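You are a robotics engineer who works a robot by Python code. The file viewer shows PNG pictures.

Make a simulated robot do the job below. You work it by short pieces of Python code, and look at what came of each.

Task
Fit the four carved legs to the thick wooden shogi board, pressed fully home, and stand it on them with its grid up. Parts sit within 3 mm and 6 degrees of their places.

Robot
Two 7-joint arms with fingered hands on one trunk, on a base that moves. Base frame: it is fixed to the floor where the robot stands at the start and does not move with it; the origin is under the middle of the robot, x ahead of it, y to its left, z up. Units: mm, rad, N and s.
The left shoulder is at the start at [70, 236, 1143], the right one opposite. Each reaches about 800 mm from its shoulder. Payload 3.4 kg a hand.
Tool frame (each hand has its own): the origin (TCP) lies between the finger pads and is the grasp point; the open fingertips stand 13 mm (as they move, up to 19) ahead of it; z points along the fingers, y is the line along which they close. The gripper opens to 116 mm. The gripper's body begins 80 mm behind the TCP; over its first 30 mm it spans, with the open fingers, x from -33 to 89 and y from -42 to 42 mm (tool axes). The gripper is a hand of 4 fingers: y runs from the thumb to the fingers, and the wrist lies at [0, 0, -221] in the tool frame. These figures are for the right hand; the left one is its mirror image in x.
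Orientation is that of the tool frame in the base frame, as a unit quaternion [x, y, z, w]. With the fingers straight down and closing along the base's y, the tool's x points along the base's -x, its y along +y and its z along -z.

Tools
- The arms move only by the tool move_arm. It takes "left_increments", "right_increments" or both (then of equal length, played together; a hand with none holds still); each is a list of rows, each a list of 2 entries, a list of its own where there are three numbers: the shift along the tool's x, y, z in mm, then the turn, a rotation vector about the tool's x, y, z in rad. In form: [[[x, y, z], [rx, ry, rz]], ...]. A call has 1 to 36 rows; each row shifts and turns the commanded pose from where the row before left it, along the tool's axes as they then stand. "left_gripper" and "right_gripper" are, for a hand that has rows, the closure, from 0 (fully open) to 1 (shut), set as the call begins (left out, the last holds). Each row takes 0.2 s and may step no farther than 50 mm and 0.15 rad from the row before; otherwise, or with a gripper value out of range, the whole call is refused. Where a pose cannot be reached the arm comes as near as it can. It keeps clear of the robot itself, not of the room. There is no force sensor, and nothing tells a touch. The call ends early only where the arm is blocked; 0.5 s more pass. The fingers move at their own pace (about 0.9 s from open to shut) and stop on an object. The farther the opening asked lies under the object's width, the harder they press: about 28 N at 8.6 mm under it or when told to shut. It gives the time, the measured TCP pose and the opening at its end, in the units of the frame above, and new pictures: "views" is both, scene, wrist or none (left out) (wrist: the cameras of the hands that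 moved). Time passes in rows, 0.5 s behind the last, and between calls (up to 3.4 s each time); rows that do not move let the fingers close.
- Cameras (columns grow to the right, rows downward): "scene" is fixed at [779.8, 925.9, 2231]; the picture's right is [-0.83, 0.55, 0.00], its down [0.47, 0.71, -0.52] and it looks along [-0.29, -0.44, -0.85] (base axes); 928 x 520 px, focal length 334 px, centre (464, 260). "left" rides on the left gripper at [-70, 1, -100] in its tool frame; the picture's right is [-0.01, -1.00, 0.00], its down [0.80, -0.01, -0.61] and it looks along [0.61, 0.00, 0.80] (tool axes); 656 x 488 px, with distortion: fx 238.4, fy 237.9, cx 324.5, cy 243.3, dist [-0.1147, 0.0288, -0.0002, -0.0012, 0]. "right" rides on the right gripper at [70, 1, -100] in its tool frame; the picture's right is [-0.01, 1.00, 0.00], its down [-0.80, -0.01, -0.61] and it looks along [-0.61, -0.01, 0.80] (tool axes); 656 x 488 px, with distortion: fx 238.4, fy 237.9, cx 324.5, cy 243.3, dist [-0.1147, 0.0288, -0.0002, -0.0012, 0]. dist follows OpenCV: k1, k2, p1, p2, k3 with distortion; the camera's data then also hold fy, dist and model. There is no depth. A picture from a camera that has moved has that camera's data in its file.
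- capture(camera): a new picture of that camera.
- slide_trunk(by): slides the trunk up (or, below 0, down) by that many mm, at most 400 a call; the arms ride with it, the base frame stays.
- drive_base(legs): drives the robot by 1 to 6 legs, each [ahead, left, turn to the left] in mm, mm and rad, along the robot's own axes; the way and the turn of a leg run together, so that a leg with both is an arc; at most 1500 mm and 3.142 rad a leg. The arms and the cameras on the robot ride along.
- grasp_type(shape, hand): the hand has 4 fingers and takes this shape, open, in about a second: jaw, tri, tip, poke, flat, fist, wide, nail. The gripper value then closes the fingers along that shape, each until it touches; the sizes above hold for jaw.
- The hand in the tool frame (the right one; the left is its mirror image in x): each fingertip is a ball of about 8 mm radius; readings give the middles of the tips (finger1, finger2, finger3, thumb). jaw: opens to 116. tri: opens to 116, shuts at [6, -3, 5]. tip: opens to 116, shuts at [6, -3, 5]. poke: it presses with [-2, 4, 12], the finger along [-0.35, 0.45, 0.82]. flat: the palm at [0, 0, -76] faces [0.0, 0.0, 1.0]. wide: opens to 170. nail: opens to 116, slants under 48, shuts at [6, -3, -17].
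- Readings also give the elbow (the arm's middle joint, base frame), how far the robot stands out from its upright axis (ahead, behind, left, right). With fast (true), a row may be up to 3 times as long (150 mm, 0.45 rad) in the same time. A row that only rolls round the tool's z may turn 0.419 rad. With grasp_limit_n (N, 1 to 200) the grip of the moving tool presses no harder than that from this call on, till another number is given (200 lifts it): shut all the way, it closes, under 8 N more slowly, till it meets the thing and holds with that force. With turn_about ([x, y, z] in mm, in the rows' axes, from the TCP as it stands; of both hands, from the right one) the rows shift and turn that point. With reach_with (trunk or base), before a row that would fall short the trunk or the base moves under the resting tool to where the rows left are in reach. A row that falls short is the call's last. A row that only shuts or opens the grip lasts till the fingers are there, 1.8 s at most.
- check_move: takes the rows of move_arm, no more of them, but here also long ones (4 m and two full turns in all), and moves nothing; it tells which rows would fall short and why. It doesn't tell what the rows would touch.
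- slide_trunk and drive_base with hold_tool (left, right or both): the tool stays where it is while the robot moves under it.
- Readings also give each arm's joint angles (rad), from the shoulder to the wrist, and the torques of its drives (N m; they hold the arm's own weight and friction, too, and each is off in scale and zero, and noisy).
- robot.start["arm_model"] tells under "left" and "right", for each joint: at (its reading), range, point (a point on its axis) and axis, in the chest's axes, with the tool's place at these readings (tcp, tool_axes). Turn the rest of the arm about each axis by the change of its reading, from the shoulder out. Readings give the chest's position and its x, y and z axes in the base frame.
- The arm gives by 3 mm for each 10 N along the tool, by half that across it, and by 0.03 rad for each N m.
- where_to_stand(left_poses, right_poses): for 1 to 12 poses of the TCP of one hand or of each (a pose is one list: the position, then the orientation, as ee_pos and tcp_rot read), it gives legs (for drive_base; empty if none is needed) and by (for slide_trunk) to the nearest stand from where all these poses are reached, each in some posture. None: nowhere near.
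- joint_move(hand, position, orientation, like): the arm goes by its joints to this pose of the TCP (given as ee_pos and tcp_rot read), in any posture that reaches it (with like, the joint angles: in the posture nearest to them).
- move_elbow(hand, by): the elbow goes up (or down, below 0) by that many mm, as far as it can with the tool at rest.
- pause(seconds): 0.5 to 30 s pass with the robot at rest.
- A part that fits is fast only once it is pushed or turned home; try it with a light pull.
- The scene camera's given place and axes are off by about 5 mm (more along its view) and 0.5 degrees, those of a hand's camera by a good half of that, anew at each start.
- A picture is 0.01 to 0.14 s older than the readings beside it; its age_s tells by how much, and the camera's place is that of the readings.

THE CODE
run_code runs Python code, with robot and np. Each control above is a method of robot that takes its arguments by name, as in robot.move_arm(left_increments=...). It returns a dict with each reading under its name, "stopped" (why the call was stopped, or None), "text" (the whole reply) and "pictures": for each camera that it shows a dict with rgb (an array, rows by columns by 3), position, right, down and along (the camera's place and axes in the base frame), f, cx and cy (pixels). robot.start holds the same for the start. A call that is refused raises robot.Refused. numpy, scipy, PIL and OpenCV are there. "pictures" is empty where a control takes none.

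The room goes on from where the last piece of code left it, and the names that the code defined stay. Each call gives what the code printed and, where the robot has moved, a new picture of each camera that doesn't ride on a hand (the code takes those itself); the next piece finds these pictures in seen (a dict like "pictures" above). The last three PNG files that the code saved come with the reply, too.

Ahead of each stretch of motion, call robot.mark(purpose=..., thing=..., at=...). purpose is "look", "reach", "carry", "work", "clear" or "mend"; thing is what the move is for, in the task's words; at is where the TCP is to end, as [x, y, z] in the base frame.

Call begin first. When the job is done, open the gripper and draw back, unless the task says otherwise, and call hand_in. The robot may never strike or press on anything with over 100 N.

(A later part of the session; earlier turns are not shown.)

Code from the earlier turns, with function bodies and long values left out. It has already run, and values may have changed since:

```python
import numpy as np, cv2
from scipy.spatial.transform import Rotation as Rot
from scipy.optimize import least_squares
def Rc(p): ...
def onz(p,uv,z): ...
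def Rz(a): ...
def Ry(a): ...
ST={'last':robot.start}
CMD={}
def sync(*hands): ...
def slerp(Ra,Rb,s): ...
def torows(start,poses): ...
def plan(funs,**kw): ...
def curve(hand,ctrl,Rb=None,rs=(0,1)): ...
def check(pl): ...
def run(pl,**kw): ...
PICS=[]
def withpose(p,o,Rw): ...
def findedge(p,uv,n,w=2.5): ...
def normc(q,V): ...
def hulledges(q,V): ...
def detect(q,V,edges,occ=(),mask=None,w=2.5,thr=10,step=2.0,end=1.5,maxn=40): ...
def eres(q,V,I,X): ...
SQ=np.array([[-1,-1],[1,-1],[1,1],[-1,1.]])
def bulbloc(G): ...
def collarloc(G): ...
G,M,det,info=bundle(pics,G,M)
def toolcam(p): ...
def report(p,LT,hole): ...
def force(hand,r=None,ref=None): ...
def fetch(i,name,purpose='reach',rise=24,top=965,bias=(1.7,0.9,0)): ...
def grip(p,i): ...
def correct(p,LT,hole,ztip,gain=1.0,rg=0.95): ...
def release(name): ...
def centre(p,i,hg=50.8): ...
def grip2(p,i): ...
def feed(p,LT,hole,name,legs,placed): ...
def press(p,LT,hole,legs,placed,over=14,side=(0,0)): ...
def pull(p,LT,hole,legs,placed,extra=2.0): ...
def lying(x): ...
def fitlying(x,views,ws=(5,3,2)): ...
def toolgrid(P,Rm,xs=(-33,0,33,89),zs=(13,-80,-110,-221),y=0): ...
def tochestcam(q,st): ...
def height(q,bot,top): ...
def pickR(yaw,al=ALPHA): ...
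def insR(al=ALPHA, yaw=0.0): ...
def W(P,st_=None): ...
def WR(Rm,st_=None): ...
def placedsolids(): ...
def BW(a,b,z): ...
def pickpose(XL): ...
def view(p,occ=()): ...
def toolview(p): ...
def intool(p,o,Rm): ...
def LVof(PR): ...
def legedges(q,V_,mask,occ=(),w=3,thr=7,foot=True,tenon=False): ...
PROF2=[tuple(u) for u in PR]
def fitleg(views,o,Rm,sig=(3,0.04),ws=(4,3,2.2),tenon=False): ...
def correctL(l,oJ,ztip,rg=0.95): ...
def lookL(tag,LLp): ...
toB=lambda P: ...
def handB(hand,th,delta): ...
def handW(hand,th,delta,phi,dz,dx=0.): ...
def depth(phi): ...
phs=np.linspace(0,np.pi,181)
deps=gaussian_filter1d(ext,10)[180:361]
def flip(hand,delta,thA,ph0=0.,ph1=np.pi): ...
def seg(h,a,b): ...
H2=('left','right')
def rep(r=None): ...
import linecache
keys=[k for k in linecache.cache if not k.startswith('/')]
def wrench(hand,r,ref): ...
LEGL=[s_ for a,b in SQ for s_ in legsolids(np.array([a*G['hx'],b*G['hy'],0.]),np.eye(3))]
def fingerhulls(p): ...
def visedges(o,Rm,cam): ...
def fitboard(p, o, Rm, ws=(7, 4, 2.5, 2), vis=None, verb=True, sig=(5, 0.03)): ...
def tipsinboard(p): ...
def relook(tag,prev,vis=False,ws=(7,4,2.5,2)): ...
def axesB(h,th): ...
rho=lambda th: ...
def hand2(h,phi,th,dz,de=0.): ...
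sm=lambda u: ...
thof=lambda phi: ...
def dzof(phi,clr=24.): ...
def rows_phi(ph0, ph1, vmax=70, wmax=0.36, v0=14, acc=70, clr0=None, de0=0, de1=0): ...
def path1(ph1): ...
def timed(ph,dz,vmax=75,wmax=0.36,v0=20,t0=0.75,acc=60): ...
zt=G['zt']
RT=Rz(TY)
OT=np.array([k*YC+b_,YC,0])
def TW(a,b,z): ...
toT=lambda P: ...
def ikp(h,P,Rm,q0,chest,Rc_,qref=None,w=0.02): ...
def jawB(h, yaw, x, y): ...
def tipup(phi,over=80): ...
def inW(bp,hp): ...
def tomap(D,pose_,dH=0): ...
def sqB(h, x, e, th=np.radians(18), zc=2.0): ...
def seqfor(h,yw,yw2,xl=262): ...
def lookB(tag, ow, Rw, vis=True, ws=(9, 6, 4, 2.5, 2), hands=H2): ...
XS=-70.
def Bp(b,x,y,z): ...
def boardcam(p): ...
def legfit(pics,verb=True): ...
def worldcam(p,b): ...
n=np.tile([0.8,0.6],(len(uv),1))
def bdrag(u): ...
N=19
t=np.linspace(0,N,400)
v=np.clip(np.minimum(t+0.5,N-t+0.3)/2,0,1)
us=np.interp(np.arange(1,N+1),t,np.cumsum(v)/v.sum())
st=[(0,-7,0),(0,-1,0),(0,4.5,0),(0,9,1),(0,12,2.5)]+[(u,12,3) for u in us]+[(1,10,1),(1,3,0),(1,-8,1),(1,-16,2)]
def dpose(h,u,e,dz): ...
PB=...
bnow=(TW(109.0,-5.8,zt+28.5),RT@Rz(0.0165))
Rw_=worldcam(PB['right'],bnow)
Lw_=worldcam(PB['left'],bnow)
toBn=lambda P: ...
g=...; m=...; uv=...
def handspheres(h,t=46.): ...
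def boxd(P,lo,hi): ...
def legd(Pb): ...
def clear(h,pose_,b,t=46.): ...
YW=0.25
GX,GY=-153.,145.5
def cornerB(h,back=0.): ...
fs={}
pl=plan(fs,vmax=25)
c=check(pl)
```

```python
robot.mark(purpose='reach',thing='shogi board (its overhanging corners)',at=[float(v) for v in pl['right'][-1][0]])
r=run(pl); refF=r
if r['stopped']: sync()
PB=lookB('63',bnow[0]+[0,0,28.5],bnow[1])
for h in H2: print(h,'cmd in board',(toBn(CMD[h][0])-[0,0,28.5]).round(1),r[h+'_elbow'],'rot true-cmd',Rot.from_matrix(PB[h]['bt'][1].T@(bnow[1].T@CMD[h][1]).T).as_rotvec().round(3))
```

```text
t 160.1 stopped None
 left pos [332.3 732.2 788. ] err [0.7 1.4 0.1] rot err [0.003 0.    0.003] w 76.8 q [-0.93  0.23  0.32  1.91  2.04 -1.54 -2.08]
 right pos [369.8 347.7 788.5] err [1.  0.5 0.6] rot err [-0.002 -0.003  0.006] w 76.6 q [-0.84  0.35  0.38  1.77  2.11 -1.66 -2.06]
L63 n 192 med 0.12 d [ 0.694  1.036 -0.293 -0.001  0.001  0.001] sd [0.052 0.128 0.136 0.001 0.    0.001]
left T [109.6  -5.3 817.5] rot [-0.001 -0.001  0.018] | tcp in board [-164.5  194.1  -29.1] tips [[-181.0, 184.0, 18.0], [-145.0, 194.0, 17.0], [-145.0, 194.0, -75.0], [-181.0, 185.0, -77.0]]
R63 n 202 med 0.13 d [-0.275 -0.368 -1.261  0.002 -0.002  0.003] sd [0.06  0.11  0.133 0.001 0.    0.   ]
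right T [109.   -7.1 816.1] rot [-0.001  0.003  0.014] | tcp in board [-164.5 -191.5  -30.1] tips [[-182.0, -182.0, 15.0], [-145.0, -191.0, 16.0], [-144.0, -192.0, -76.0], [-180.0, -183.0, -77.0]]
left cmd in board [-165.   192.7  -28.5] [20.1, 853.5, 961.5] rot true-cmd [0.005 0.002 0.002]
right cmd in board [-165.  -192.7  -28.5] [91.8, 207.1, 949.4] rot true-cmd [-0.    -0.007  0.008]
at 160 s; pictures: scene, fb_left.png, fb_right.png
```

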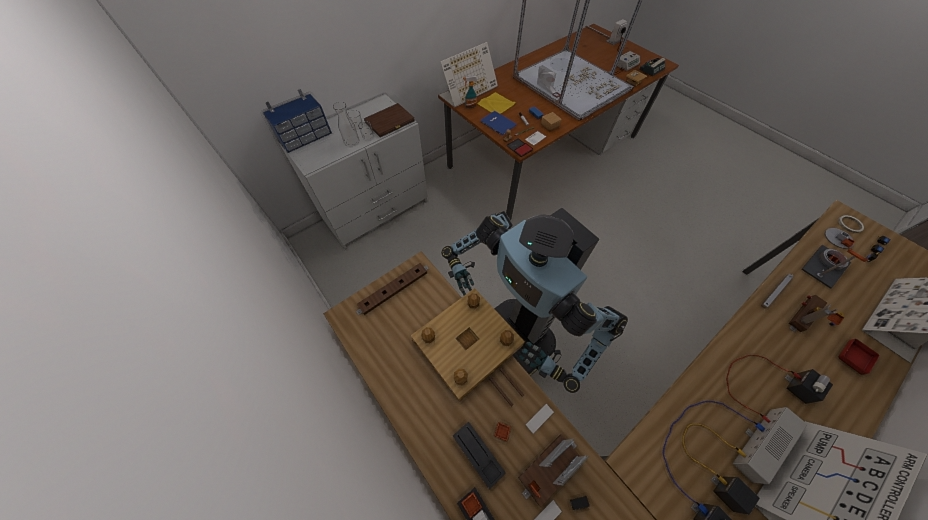

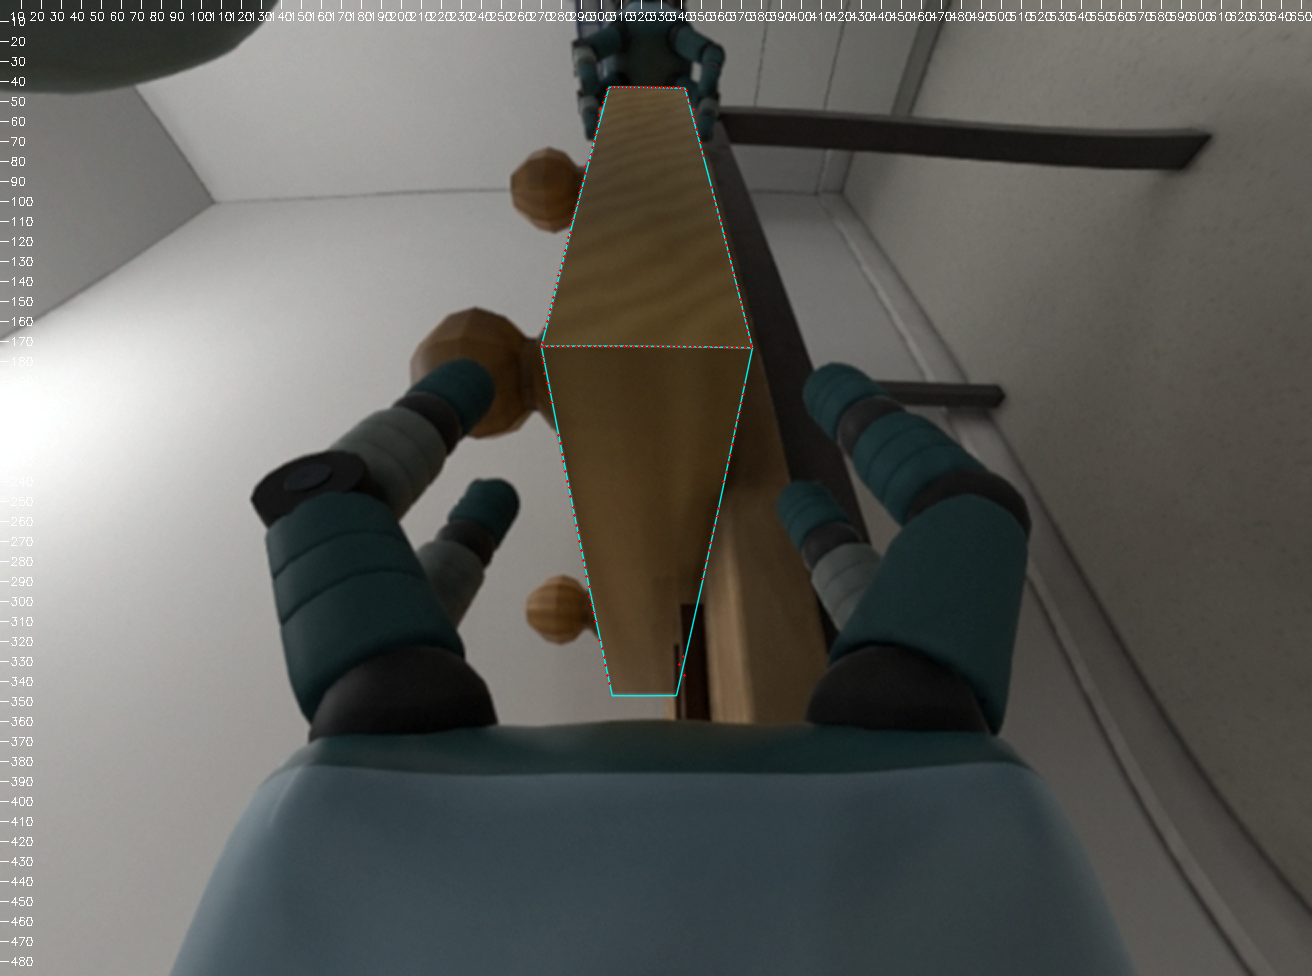

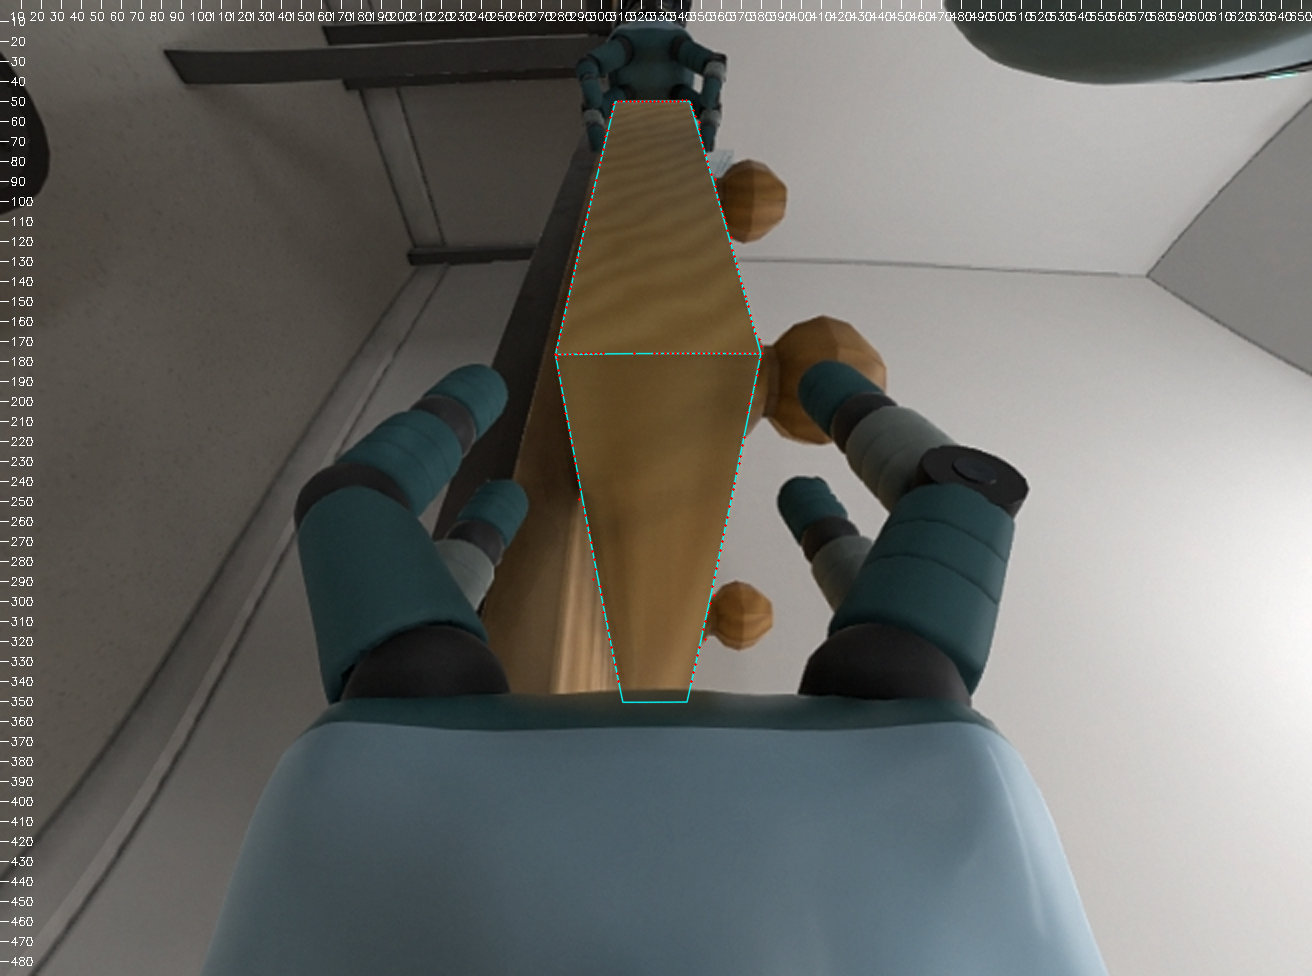

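```python
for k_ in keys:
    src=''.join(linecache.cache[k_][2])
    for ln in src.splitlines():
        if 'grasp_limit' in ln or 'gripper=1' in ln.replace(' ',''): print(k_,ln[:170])
OFJ={'left':bnow[1]@[-0.5,-1.4,0.6],'right':bnow[1]@[-1.2,-1.2,1.6]}
piv=Bp(bnow,182,0,-28.5)
def btip(phi): Rr=bnow[1]@Ry(phi); return piv+Rr@[-182,0,28.5],Rr
def htip(h,phi,back=0.,comp=0.):
    b=btip(phi); P,Rm=inW(b,cornerB(h,back)); return P+OFJ[h]+b[1]@[0,0,comp],Rm
pl={h:[htip(h,0,bk) for bk in (36,22,9,2,0)] for h in H2}
full={h:pl[h]+[htip(h,p_) for p_ in np.linspace(0,np.pi/2,19)[1:]] for h in H2}
c=check(full)
if 'every row is in reach' in c['text']:
    robot.mark(purpose='reach',thing='shogi board (its overhanging corners)',at=[float(v) for v in pl['right'][-1][0]])
    r=run(pl); refF=r
    if r['stopped']: sync()
    else:
        r=run({h:[CMD[h]] for h in H2},left_gripper=1.0,right_gripper=1.0)
    PB=lookB('64',bnow[0]+[0,0,28.5],bnow[1])
    for h in H2: print(h,r[h+'_fingertips'],(RT.T@force(h,ref=refF)).round(1))
```

```text
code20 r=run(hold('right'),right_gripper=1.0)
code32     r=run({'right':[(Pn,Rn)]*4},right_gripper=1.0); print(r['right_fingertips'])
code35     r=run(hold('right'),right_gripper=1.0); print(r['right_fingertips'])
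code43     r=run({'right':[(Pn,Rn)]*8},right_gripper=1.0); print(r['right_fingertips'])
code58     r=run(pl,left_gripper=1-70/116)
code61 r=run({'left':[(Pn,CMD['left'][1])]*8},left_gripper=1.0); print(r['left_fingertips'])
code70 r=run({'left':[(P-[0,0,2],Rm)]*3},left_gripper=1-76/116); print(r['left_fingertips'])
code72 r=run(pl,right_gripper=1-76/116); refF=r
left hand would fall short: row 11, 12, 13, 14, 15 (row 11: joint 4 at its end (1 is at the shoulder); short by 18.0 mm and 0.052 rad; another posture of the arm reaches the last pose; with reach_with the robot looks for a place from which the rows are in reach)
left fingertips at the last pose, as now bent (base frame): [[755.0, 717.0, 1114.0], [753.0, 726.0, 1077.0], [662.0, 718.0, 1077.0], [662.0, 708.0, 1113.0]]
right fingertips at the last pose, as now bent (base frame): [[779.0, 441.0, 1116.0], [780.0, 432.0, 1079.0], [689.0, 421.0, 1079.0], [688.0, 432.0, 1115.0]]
at 160 s; pictures: scene
```

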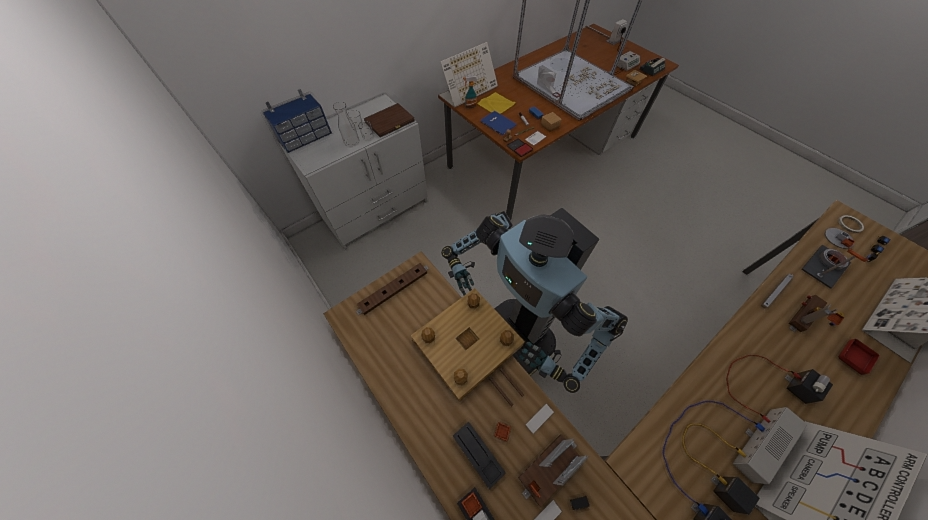

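```python
def corner2(h,yw,back=0.,gx=GX,gy=GY): return jawB(h,yw,gx-back*np.sin(yw),gy+back*np.cos(yw))
def tipseq(h,yw,yw2,xl=262):
    L_=[inW(btip(0),corner2(h,yw,20)),inW(btip(0),corner2(h,yw))]+[inW(btip(p_),corner2(h,yw)) for p_ in np.linspace(0,np.pi/2,19)[1:]]
    bv=btip(np.pi/2); xv=toT(bv[0])[0]; yv=toT(bv[0])[1]
    L_+=[inW(bv,jawB(h,a,x_,y_)) for a,x_,y_ in ((yw,-150,160),((yw+yw2)/2,-70,160),(yw2,0,135))]
    L_+=[inW((TW(xv+(xl-xv)*u,yv,zt+np.interp(p_,phs,deps)+20),bnow[1]@Ry(p_)),jawB(h,yw2,0,135)) for p_,u in zip(np.linspace(np.pi/2,np.pi,7),np.linspace(0,1,7))]
    L_+=[inW((TW(xl,yv,zt+97),bnow[1]@Ry(np.pi)),jawB(h,yw2,0,y_)) for y_ in (135,195)]
    return L_
for yl,yr,yw2,dH in ((0.15,0.25,0,0),(0.1,0.2,0,0),(0.05,0.15,-0.1,0),(0.0,0.1,-0.1,0),(0.25,0.25,-0.1,60),(0.15,0.2,-0.2,40)):
    pl={h:[(P-[0,0,dH],Rm) for P,Rm in tipseq(h,yl if h=='left' else yr,yw2)] for h in H2}
    c=robot.check_move(**{h+'_increments':torows(CMD[h],p) for h,p in pl.items()})
    print(yl,yr,yw2,dH,len(pl['left']),'::',c['text'].split('left fingertips')[0][:500])
ch=np.array(ST['last']['chest position']); Rch=np.array(ST['last']['chest axes']).T
for h,yw in (('left',0.25),('left',0.1),('left',0.0),('right',0.25),('right',0.15)):
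    q=np.array(ST['last'][h+'_joint angles']); out=[]
    for P,Rm in tipseq(h,yw,0):
        q,e,el=ikp(h,P,Rm,q,ch,Rch); out.append([q[3],q[4],q[5],e])
    print(h,yw); print(np.round(out,2)[::2].T)
```

```text
0.15 0.25 0 0 32 :: every row is in reach

0.1 0.2 0 0 32 :: every row is in reach

0.05 0.15 -0.1 0 32 :: every row is in reach

0.0 0.1 -0.1 0 32 :: every row is in reach

0.25 0.25 -0.1 60 32 :: right hand would fall short: row 23 (row 23: the arm is stretched; short by 9.0 mm and 0.017 rad; another posture of the arm reaches the last pose; with reach_with the robot looks for a place from which the rows are in reach)

0.15 0.2 -0.2 40 32 :: right hand would fall short: row 23 (row 23: the arm is stretched; short by 10.0 mm and 0.017 rad; another posture of the arm reaches the last pose; with reach_with the robot looks for a place from which the rows are in reach)

left 0.25
[[ 1.93  2.09  2.32  2.48  2.51  2.49  2.34  2.12  1.84  1.49  1.27  1.01  1.16  1.24  1.24  1.1 ]
 [ 1.91  1.83  1.81  1.81  1.82  1.82  1.84  1.85  1.85  1.87  1.97  2.03  2.08  2.14  2.21  2.22]
 [-1.58 -1.58 -1.58 -1.58 -1.56 -1.51 -1.48 -1.49 -1.54 -1.57 -1.58 -1.55 -1.5  -1.45 -1.41 -1.44]
 [ 0.03  0.04  0.08  0.09  7.06  0.07  0.05  0.01  0.01  0.01  0.01  0.01  0.01  0.01  0.    0.01]]
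left 0.1
[[ 1.89  2.04  2.24  2.37  2.42  2.38  2.24  2.04  1.79  1.47  1.25  1.01  1.16  1.24  1.24  1.1 ]
 [ 1.96  1.89  1.9   1.93  1.98  2.03  2.06  2.07  2.07  2.05  2.05  2.04  2.09  2.15  2.22  2.24]
 [-1.58 -1.58 -1.59 -1.57 -1.49 -1.4  -1.35 -1.34 -1.39 -1.47 -1.54 -1.54 -1.49 -1.44 -1.41 -1.44]
 [ 0.01  0.02  0.05  0.06  0.06  0.05  0.03  0.01  0.01  0.01  0.    0.01  0.01  0.01  0.    0.01]]
left 0.0
[[ 1.85  1.99  2.18  2.3   2.34  2.3   2.17  1.99  1.75  1.45  1.24  1.01  1.16  1.24  1.24  1.1 ]
 [ 2.    1.96  1.98  2.04  2.11  2.18  2.22  2.24  2.24  2.21  2.21  2.16  2.2   2.28  2.36  2.38]
 [-1.58 -1.56 -1.57 -1.53 -1.44 -1.34 -1.28 -1.27 -1.31 -1.39 -1.47 -1.49 -1.43 -1.38 -1.34 -1.38]
 [ 0.    0.01  0.03  0.04  0.05  0.04  0.02  0.01  0.01  0.01  0.    0.01  0.01  0.01  0.    0.01]]
right 0.25
[[ 1.83  1.99  2.21  2.35  2.4   2.35  2.2   1.98  1.69  1.33  1.06  0.76  0.96  1.06  1.06  0.9 ]
 [ 2.06  1.99  1.97  2.    2.05  2.11  2.16  2.18  2.14  2.1   2.2   2.35  2.41  2.43  2.42  2.41]
 [-1.61 -1.6  -1.62 -1.59 -1.5  -1.4  -1.33 -1.35 -1.45 -1.57 -1.61 -1.6  -1.52 -1.49 -1.49 -1.54]
 [ 0.02  0.02  0.04  0.06  0.06  0.05  0.02  0.01  0.01  0.01  0.01  0.03  0.01  0.01  0.    0.01]]
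right 0.15
[[ 1.79  1.95  2.15  2.28  2.32  2.27  2.13  1.93  1.66  1.31  1.05  0.76  0.96  1.06  1.06  0.9 ]
 [ 2.11  2.06  2.05  2.09  2.16  2.23  2.3   2.31  2.26  2.21  2.26  2.35  2.41  2.43  2.42  2.41]
 [-1.61 -1.58 -1.6  -1.57 -1.47 -1.37 -1.3  -1.32 -1.41 -1.53 -1.6  -1.6  -1.52 -1.49 -1.49 -1.54]
 [ 0.01  0.02  0.03  0.04  0.04  0.03  0.01  0.01  0.01  0.01  0.01  0.03  0.01  0.01  0.    0.01]]
at 160 s; pictures: scene
```

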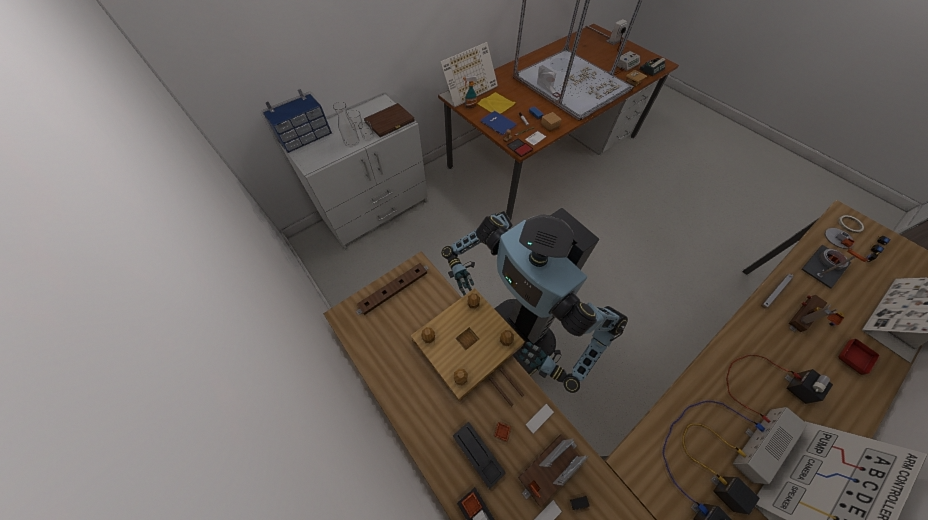

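```python
YWH={'left':0.08,'right':0.2}
def cornerB(h,back=0.): return corner2(h,YWH[h],back,GX,150.7-19*np.sin(YWH[h]))
pl={}
for h in H2:
    rows=[]
    for bk,u in ((37,0.3),(25,0.7),(12,1),(3,1),(0,1)):
        P,Rm=htip(h,0,bk); P0,R0_=CMD[h]; a=inW(bnow,corner2(h,YW,bk))[0]+OFJ[h]
        rows.append((a+(P-a)*u,slerp(R0_,Rm,u)))
    pl[h]=rows
    print(h,np.array([clear(h,(p[0]-OFJ[h]*[1,1,1]+bnow[1]@[0.5,0,0]*0,p[1]),bnow) for p in rows]).round(1).tolist())
full={h:pl[h]+[htip(h,p_) for p_ in np.linspace(0,np.pi/2,19)[1:]] for h in H2}
c=check(full)
if 'every row is in reach' in c['text']:
    robot.mark(purpose='reach',thing='shogi board (its overhanging corners)',at=[float(v) for v in pl['right'][-1][0]])
    r=run(pl); refF=r
    if r['stopped']: sync()
    else:
        r=run({h:[CMD[h]] for h in H2},left_gripper=1.0,right_gripper=1.0)
    PB=lookB('64',bnow[0]+[0,0,28.5],bnow[1])
    for h in H2: print(h,r[h+'_fingertips'],(RT.T@force(h,ref=refF)).round(1))
```

```text
left [[19.3, 12.0, 41.2, 87.9], [14.9, 8.5, 29.8, 75.7], [12.3, 8.1, 17.8, 66.4], [11.4, 8.1, 10.1, 65.6], [11.1, 8.1, 7.8, 65.3]]
right [[14.6, 11.2, 41.4, 92.6], [11.5, 8.1, 29.9, 88.2], [8.7, 8.1, 17.9, 87.0], [7.0, 8.1, 10.1, 89.2], [6.5, 8.1, 7.8, 90.1]]
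every row is in reach
left fingertips at the last pose, as now bent (base frame): [[754.0, 724.0, 1114.0], [753.0, 727.0, 1077.0], [661.0, 718.0, 1076.0], [661.0, 715.0, 1113.0]]
right fingertips at the last pose, as now bent (base frame): [[780.0, 438.0, 1116.0], [781.0, 431.0, 1079.0], [690.0, 420.0, 1078.0], [689.0, 428.0, 1115.0]]
t 162.3 stopped None
 left pos [345.4 692.7 788.8] err [-1.2  0.8  0.3] rot err [0.001 0.002 0.   ] w 76.8 q [-0.81  0.29  0.18  1.92  1.94 -1.53 -1.99]
 right pos [374.6 387.9 789.2] err [-0.2 -0.1 -0.3] rot err [-0.    -0.004  0.009] w 76.6 q [-0.81  0.33  0.3   1.84  2.04 -1.6  -2.02]
t 164.1 stopped None
 left pos [346.  691.9 787.6] err [-0.6  0.  -0.9] rot err [0.001 0.    0.002] w 52.0 q [-0.81  0.29  0.18  1.92  1.94 -1.53 -2.  ]
 right pos [374.7 388.3 788.7] err [-0.1  0.3 -0.8] rot err [-0.    -0.004  0.009] w 51.5 q [-0.81  0.32  0.3   1.84  2.04 -1.6  -2.02]
L64 n 113 med 0.09 d [ 0.652 -0.869 -0.091 -0.002 -0.    -0.   ] sd [0.056 0.181 0.145 0.001 0.    0.001]
left T [109.6  -5.6 815.6] rot [-0.002  0.     0.016] | tcp in board [-154.4  152.1  -28.3] tips [[-174.0, 146.0, 5.0], [-136.0, 148.0, 6.0], [-135.0, 150.0, -62.0], [-173.0, 147.0, -62.0]]
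R64 n 123 med 0.14 d [ 0.111 -0.531 -0.809  0.002 -0.002  0.   ] sd [0.051 0.162 0.139 0.001 0.    0.001]
right T [108.8  -6.6 815.9] rot [-0.002  0.     0.015] | tcp in board [-155.2 -152.2  -28.1] tips [[-174.0, -145.0, 5.0], [-135.0, -152.0, 5.0], [-136.0, -151.0, -61.0], [-172.0, -145.0, -62.0]]
left [[-19.7, 33.7, 4.4], [18.2, 34.4, 5.6], [18.9, -33.4, 3.4], [-19.2, -33.8, 3.9]] [0.8 1.3 2.1]
right [[19.2, 33.4, 3.8], [-19.8, 33.4, 4.5], [-18.2, -33.5, 4.2], [17.7, -33.7, 4.3]] [ 1.1 -0.4  1.4]
at 164 s; pictures: scene, fb_left.png, fb_right.png
```

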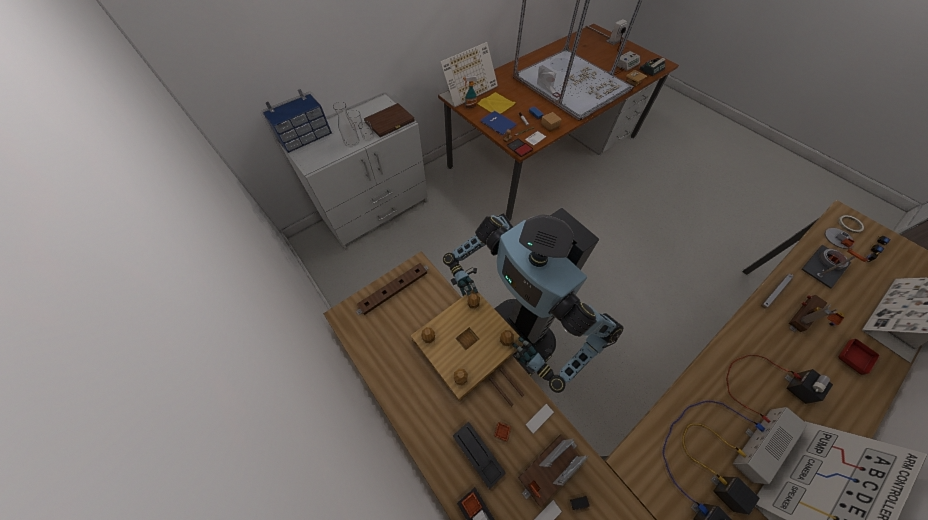

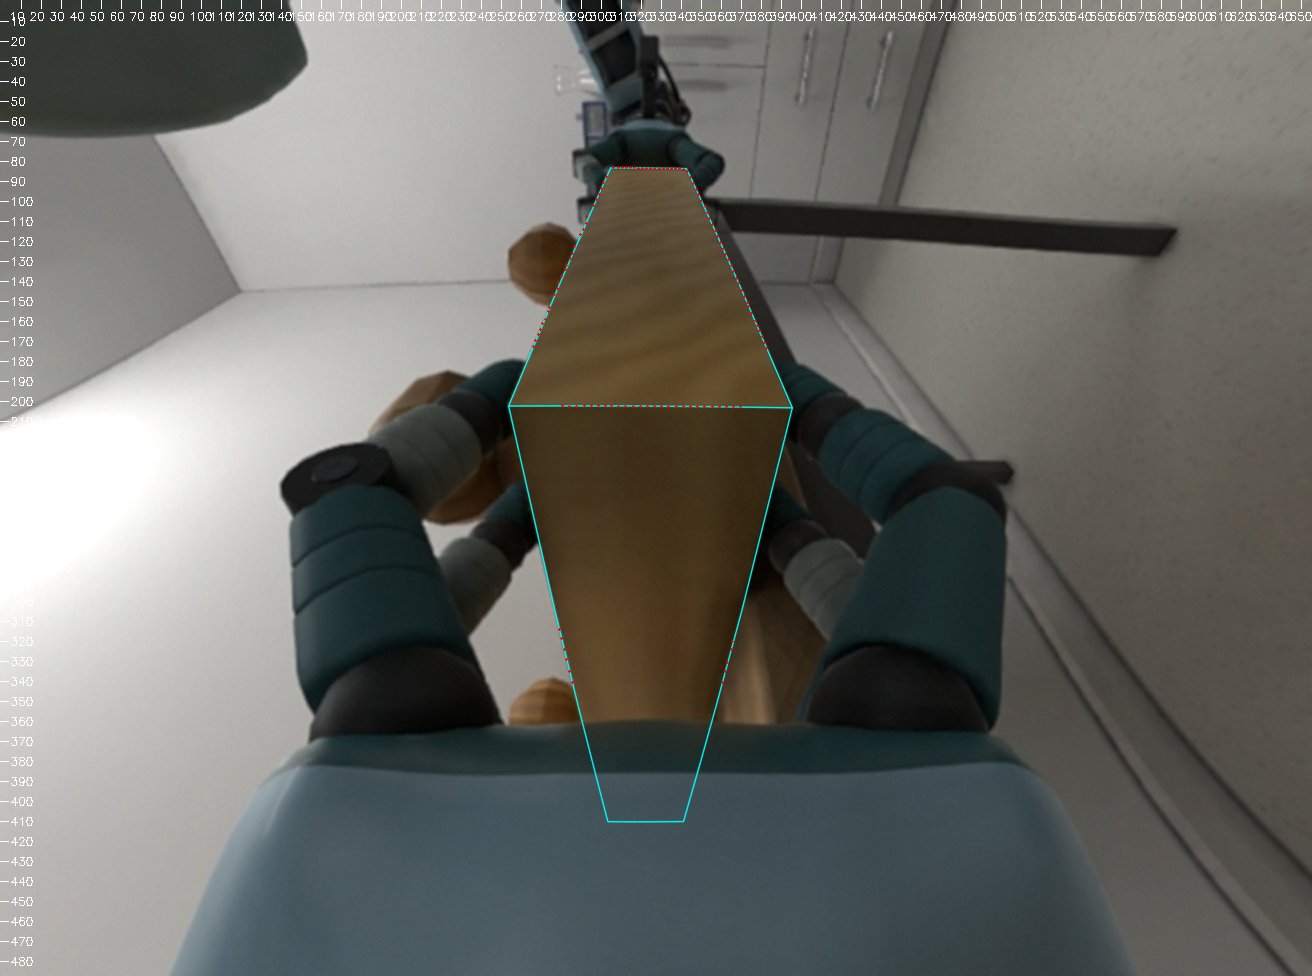

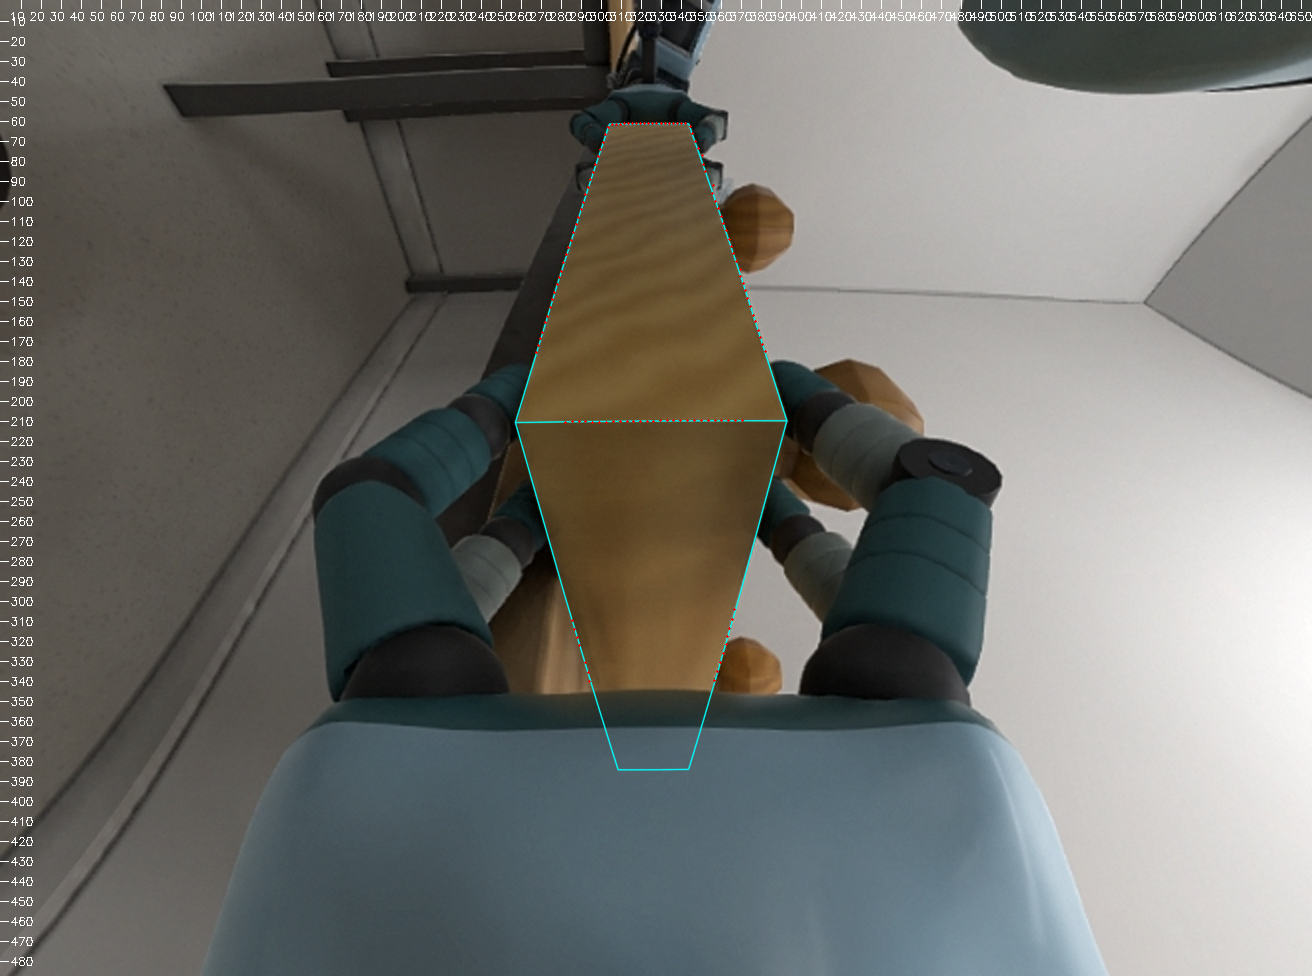

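```python
def tiprow(h,phi,ramp=1.): return htip(h,phi,0.,comp=4.5*np.cos(min(phi*1.13,np.pi/2+0.1))*ramp)
phl=[0.004,0.018,0.042,0.075,0.11,0.14,0.16]
pl={h:[tiprow(h,p_,min(1,(i+1)/2)) for i,p_ in enumerate(phl)] for h in H2}
robot.mark(purpose='work',thing='shogi board (tip it up on its far end)',at=[float(v) for v in tiprow('right',np.pi/2)[0]])
r=run(pl)
if r['stopped']: sync()
b=btip(0.16); PB=lookB('65',b[0]+b[1]@[0,0,28.5],b[1],ws=(12,8,4,2.5,2))
for h in H2: print(h,r[h+'_fingertips'],(RT.T@force(h,ref=refF)).round(1))
```

```text
t 166.1 stopped None
 left pos [355.6 692.4 846.5] err [-0.5 -0.4  0.5] rot err [ 0.004  0.005 -0.001] w 51.9 q [-0.89  0.33  0.24  2.15  1.99 -1.48 -1.67]
 right pos [383.7 388.9 846.5] err [-0.6  0.  -0.6] rot err [-0.004  0.002  0.006] w 52.2 q [-0.91  0.38  0.38  2.09  2.1  -1.52 -1.7 ]
L65 n 112 med 0.12 d [ 0.156  2.313  0.413 -0.001 -0.004 -0.01 ] sd [0.055 0.176 0.146 0.001 0.    0.001]
left T [121.   -6.  846.9] rot [-0.003  0.17   0.013] | tcp in board [-154.4  152.   -27.5] tips [[-174.0, 146.0, 5.0], [-135.0, 150.0, 6.0], [-134.0, 149.0, -61.0], [-173.0, 147.0, -61.0]]
R65 n 123 med 0.09 d [-0.254  1.987 -0.557  0.002 -0.005  0.011] sd [0.051 0.151 0.131 0.001 0.    0.001]
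right T [120.9  -6.2 846.6] rot [-0.001  0.171  0.012] | tcp in board [-155.4 -152.1  -27.3] tips [[-174.0, -145.0, 6.0], [-137.0, -151.0, 5.0], [-136.0, -152.0, -62.0], [-172.0, -145.0, -63.0]]
left [[-19.4, 32.9, 3.9], [19.2, 33.3, 3.5], [19.4, -33.7, 4.9], [-19.2, -33.8, 3.9]] [ 1.6  1.4 13. ]
right [[19.2, 33.4, 3.8], [-18.6, 32.5, 4.4], [-19.0, -34.8, 3.4], [17.6, -35.2, 4.3]] [-4.  -1.2  8.9]
at 166 s; pictures: scene, fb_left.png, fb_right.png
```

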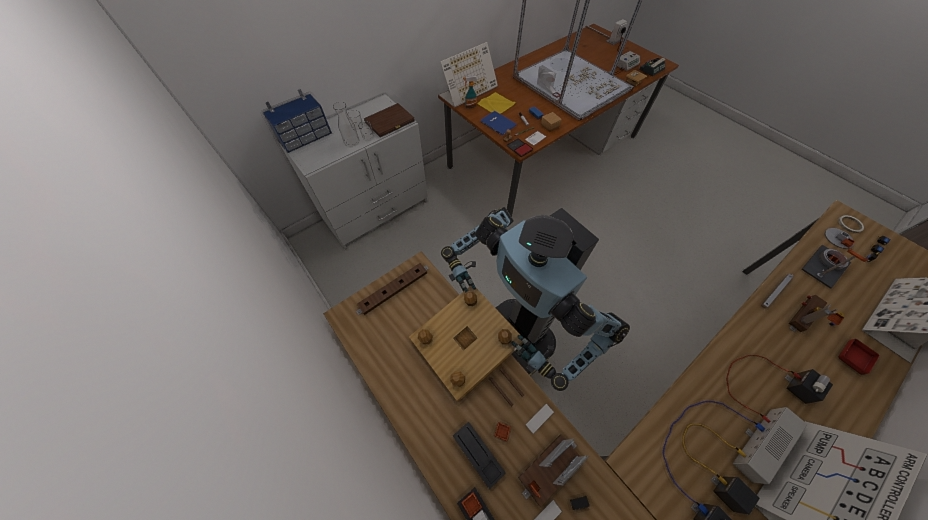

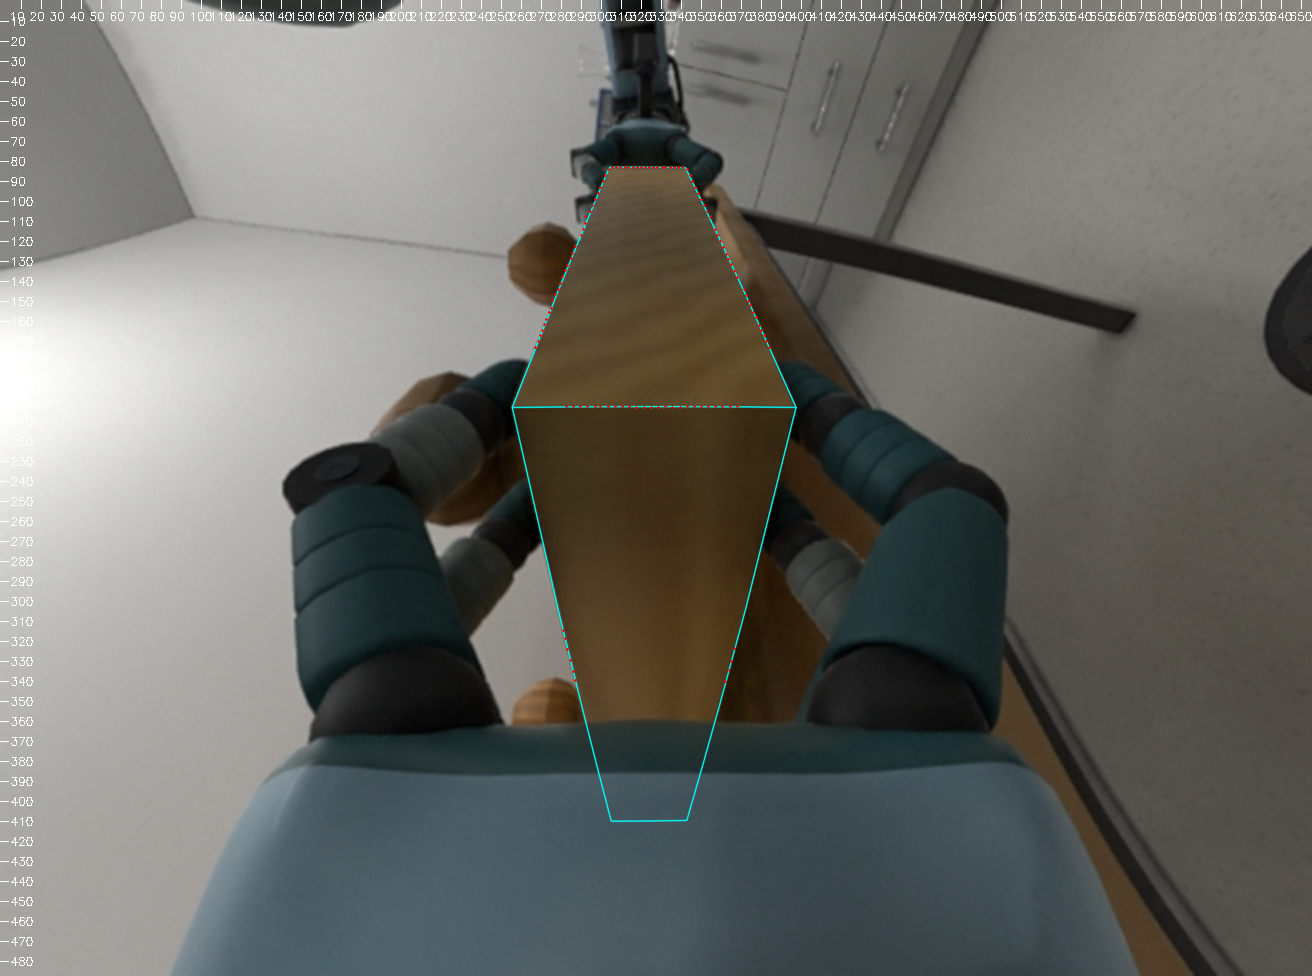

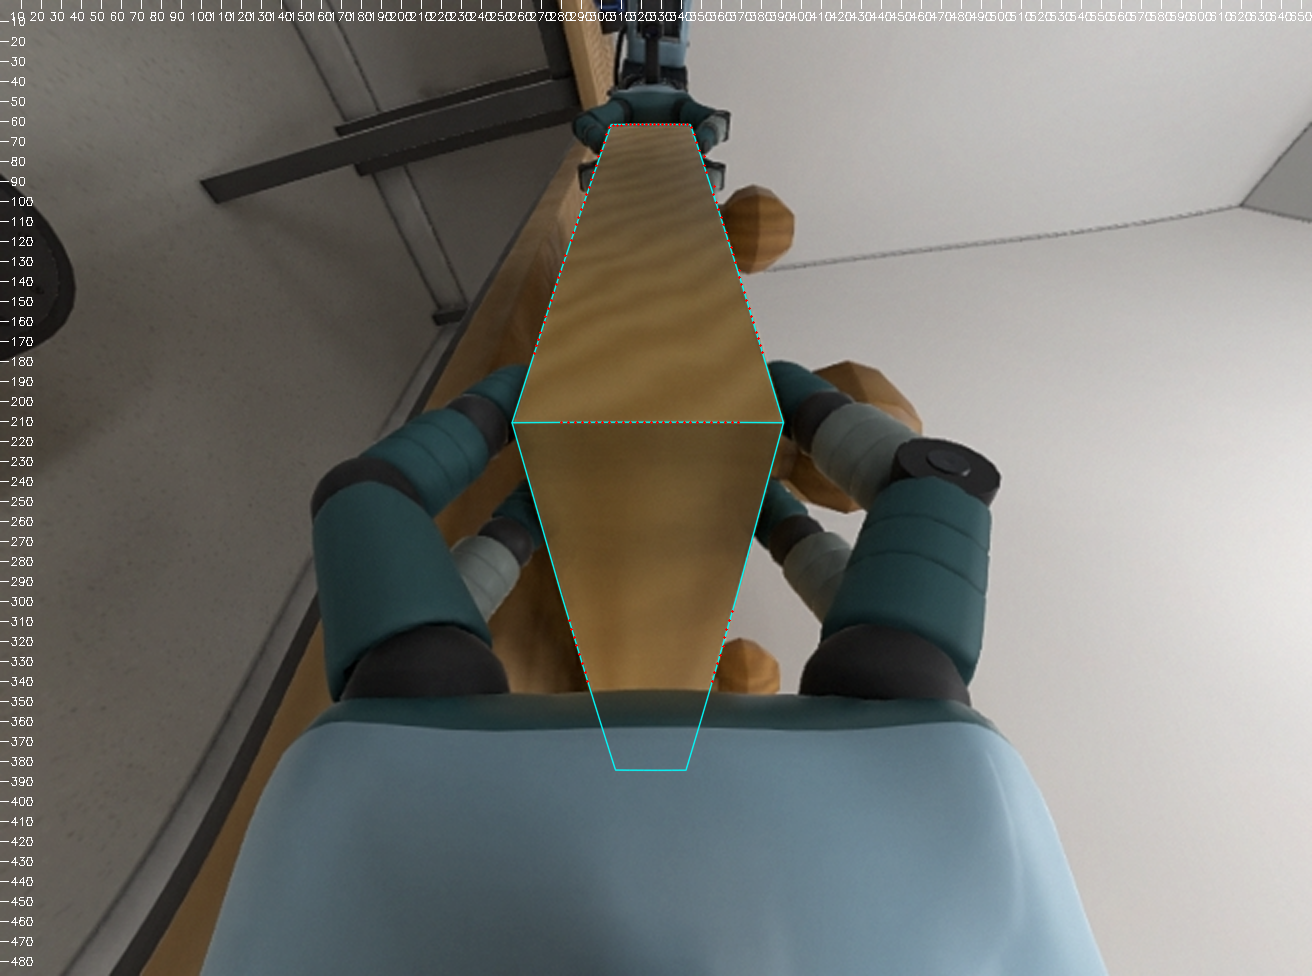

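```python
N=26; t=np.linspace(0,N,800); v=np.clip(np.minimum(t/2.5,(N-t)/5+0.02),0,1); us=np.interp(np.arange(1,N+1),t,np.cumsum(v)/v.sum())
phl=0.16+(np.pi/2-0.16)*us
pl={h:[htip(h,p_,0.,comp=4.4*(1-sm((p_-0.16)/0.4))) for p_ in phl] for h in H2}
print(np.diff(np.r_[0.16,phl]).round(3))
c=check(pl)
if 'every row is in reach' in c['text']:
    r=run(pl)
    if r['stopped']: sync()
    b=btip(np.pi/2); PB=lookB('66',b[0]+b[1]@[0,0,28.5],b[1],ws=(12,8,4,2.5,2))
    print('expected',toT(b[0]+b[1]@[0,0,28.5]).round(1),Rot.from_matrix(RT.T@b[1]).as_rotvec().round(3))
    for h in H2: print(h,r[h+'_fingertips'],r[h+'_joint torques'],r[h+'_elbow'])
```

```text
[0.013 0.038 0.06  0.063 0.063 0.063 0.063 0.063 0.063 0.063 0.063 0.063 0.063 0.063 0.063 0.063 0.063 0.063 0.063 0.063 0.063 0.058 0.045 0.033 0.02  0.007]
every row is in reach
left fingertips at the last pose, as now bent (base frame): [[742.0, 724.0, 1113.0], [741.0, 727.0, 1075.0], [675.0, 719.0, 1075.0], [675.0, 717.0, 1113.0]]
right fingertips at the last pose, as now bent (base frame): [[767.0, 437.0, 1116.0], [766.0, 429.0, 1079.0], [700.0, 422.0, 1078.0], [699.0, 430.0, 1114.0]]
t 171.9 stopped None
 left pos [ 709.6  724.4 1096.9] err [ 0.8 -2.6  1.5] rot err [ 0.002  0.002 -0.004] w 51.6 q [ 0.9   0.69 -0.51  1.33  2.3  -1.37  0.4 ]
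 right pos [ 739.1  422.3 1097.6] err [ 1.6 -0.8  0.6] rot err [-0.001 -0.     0.002] w 52.1 q [ 1.07  0.72 -0.62  1.15  2.3  -1.53  0.36]
L66 n 112 med 0.11 d [-0.784 -0.662  1.551  0.003 -0.001  0.002] sd [0.06  0.214 0.162 0.001 0.    0.001]
left T [347.3  -3.5 942.1] rot [-0.012  1.569  0.01 ] | tcp in board [-154.2  151.6  -28.1] tips [[-173.0, 146.0, 5.0], [-135.0, 147.0, 5.0], [-135.0, 150.0, -62.0], [-173.0, 146.0, -62.0]]
R66 n 116 med 0.16 d [-1.421 -1.224 -2.606 -0.001 -0.003  0.001] sd [0.057 0.196 0.158 0.001 0.    0.001]
right T [346.8  -4.7 940.6] rot [-0.014  1.571  0.009] | tcp in board [-155.9 -151.5  -27.7] tips [[-174.0, -144.0, 6.0], [-136.0, -151.0, 6.0], [-137.0, -152.0, -63.0], [-173.0, -144.0, -61.0]]
expected [348.   -1.9 941.4] [-0.013  1.571  0.013]
left [[-19.4, 32.9, 3.9], [18.9, 33.1, 5.9], [19.5, -33.4, 3.6], [-19.2, -33.8, 3.9]] [9.44, 2.87, 2.17, 2.38, -0.42, -0.08, 0.13] [396.5, 970.1, 1023.1]
right [[19.2, 33.4, 3.8], [-19.0, 33.4, 4.5], [-19.0, -34.8, 3.4], [18.2, -33.7, 3.6]] [16.43, 0.03, 6.99, 5.15, 2.43, 0.65, -0.1] [465.9, 171.5, 1056.1]
at 172 s; pictures: scene, fb_left.png, fb_right.png
```

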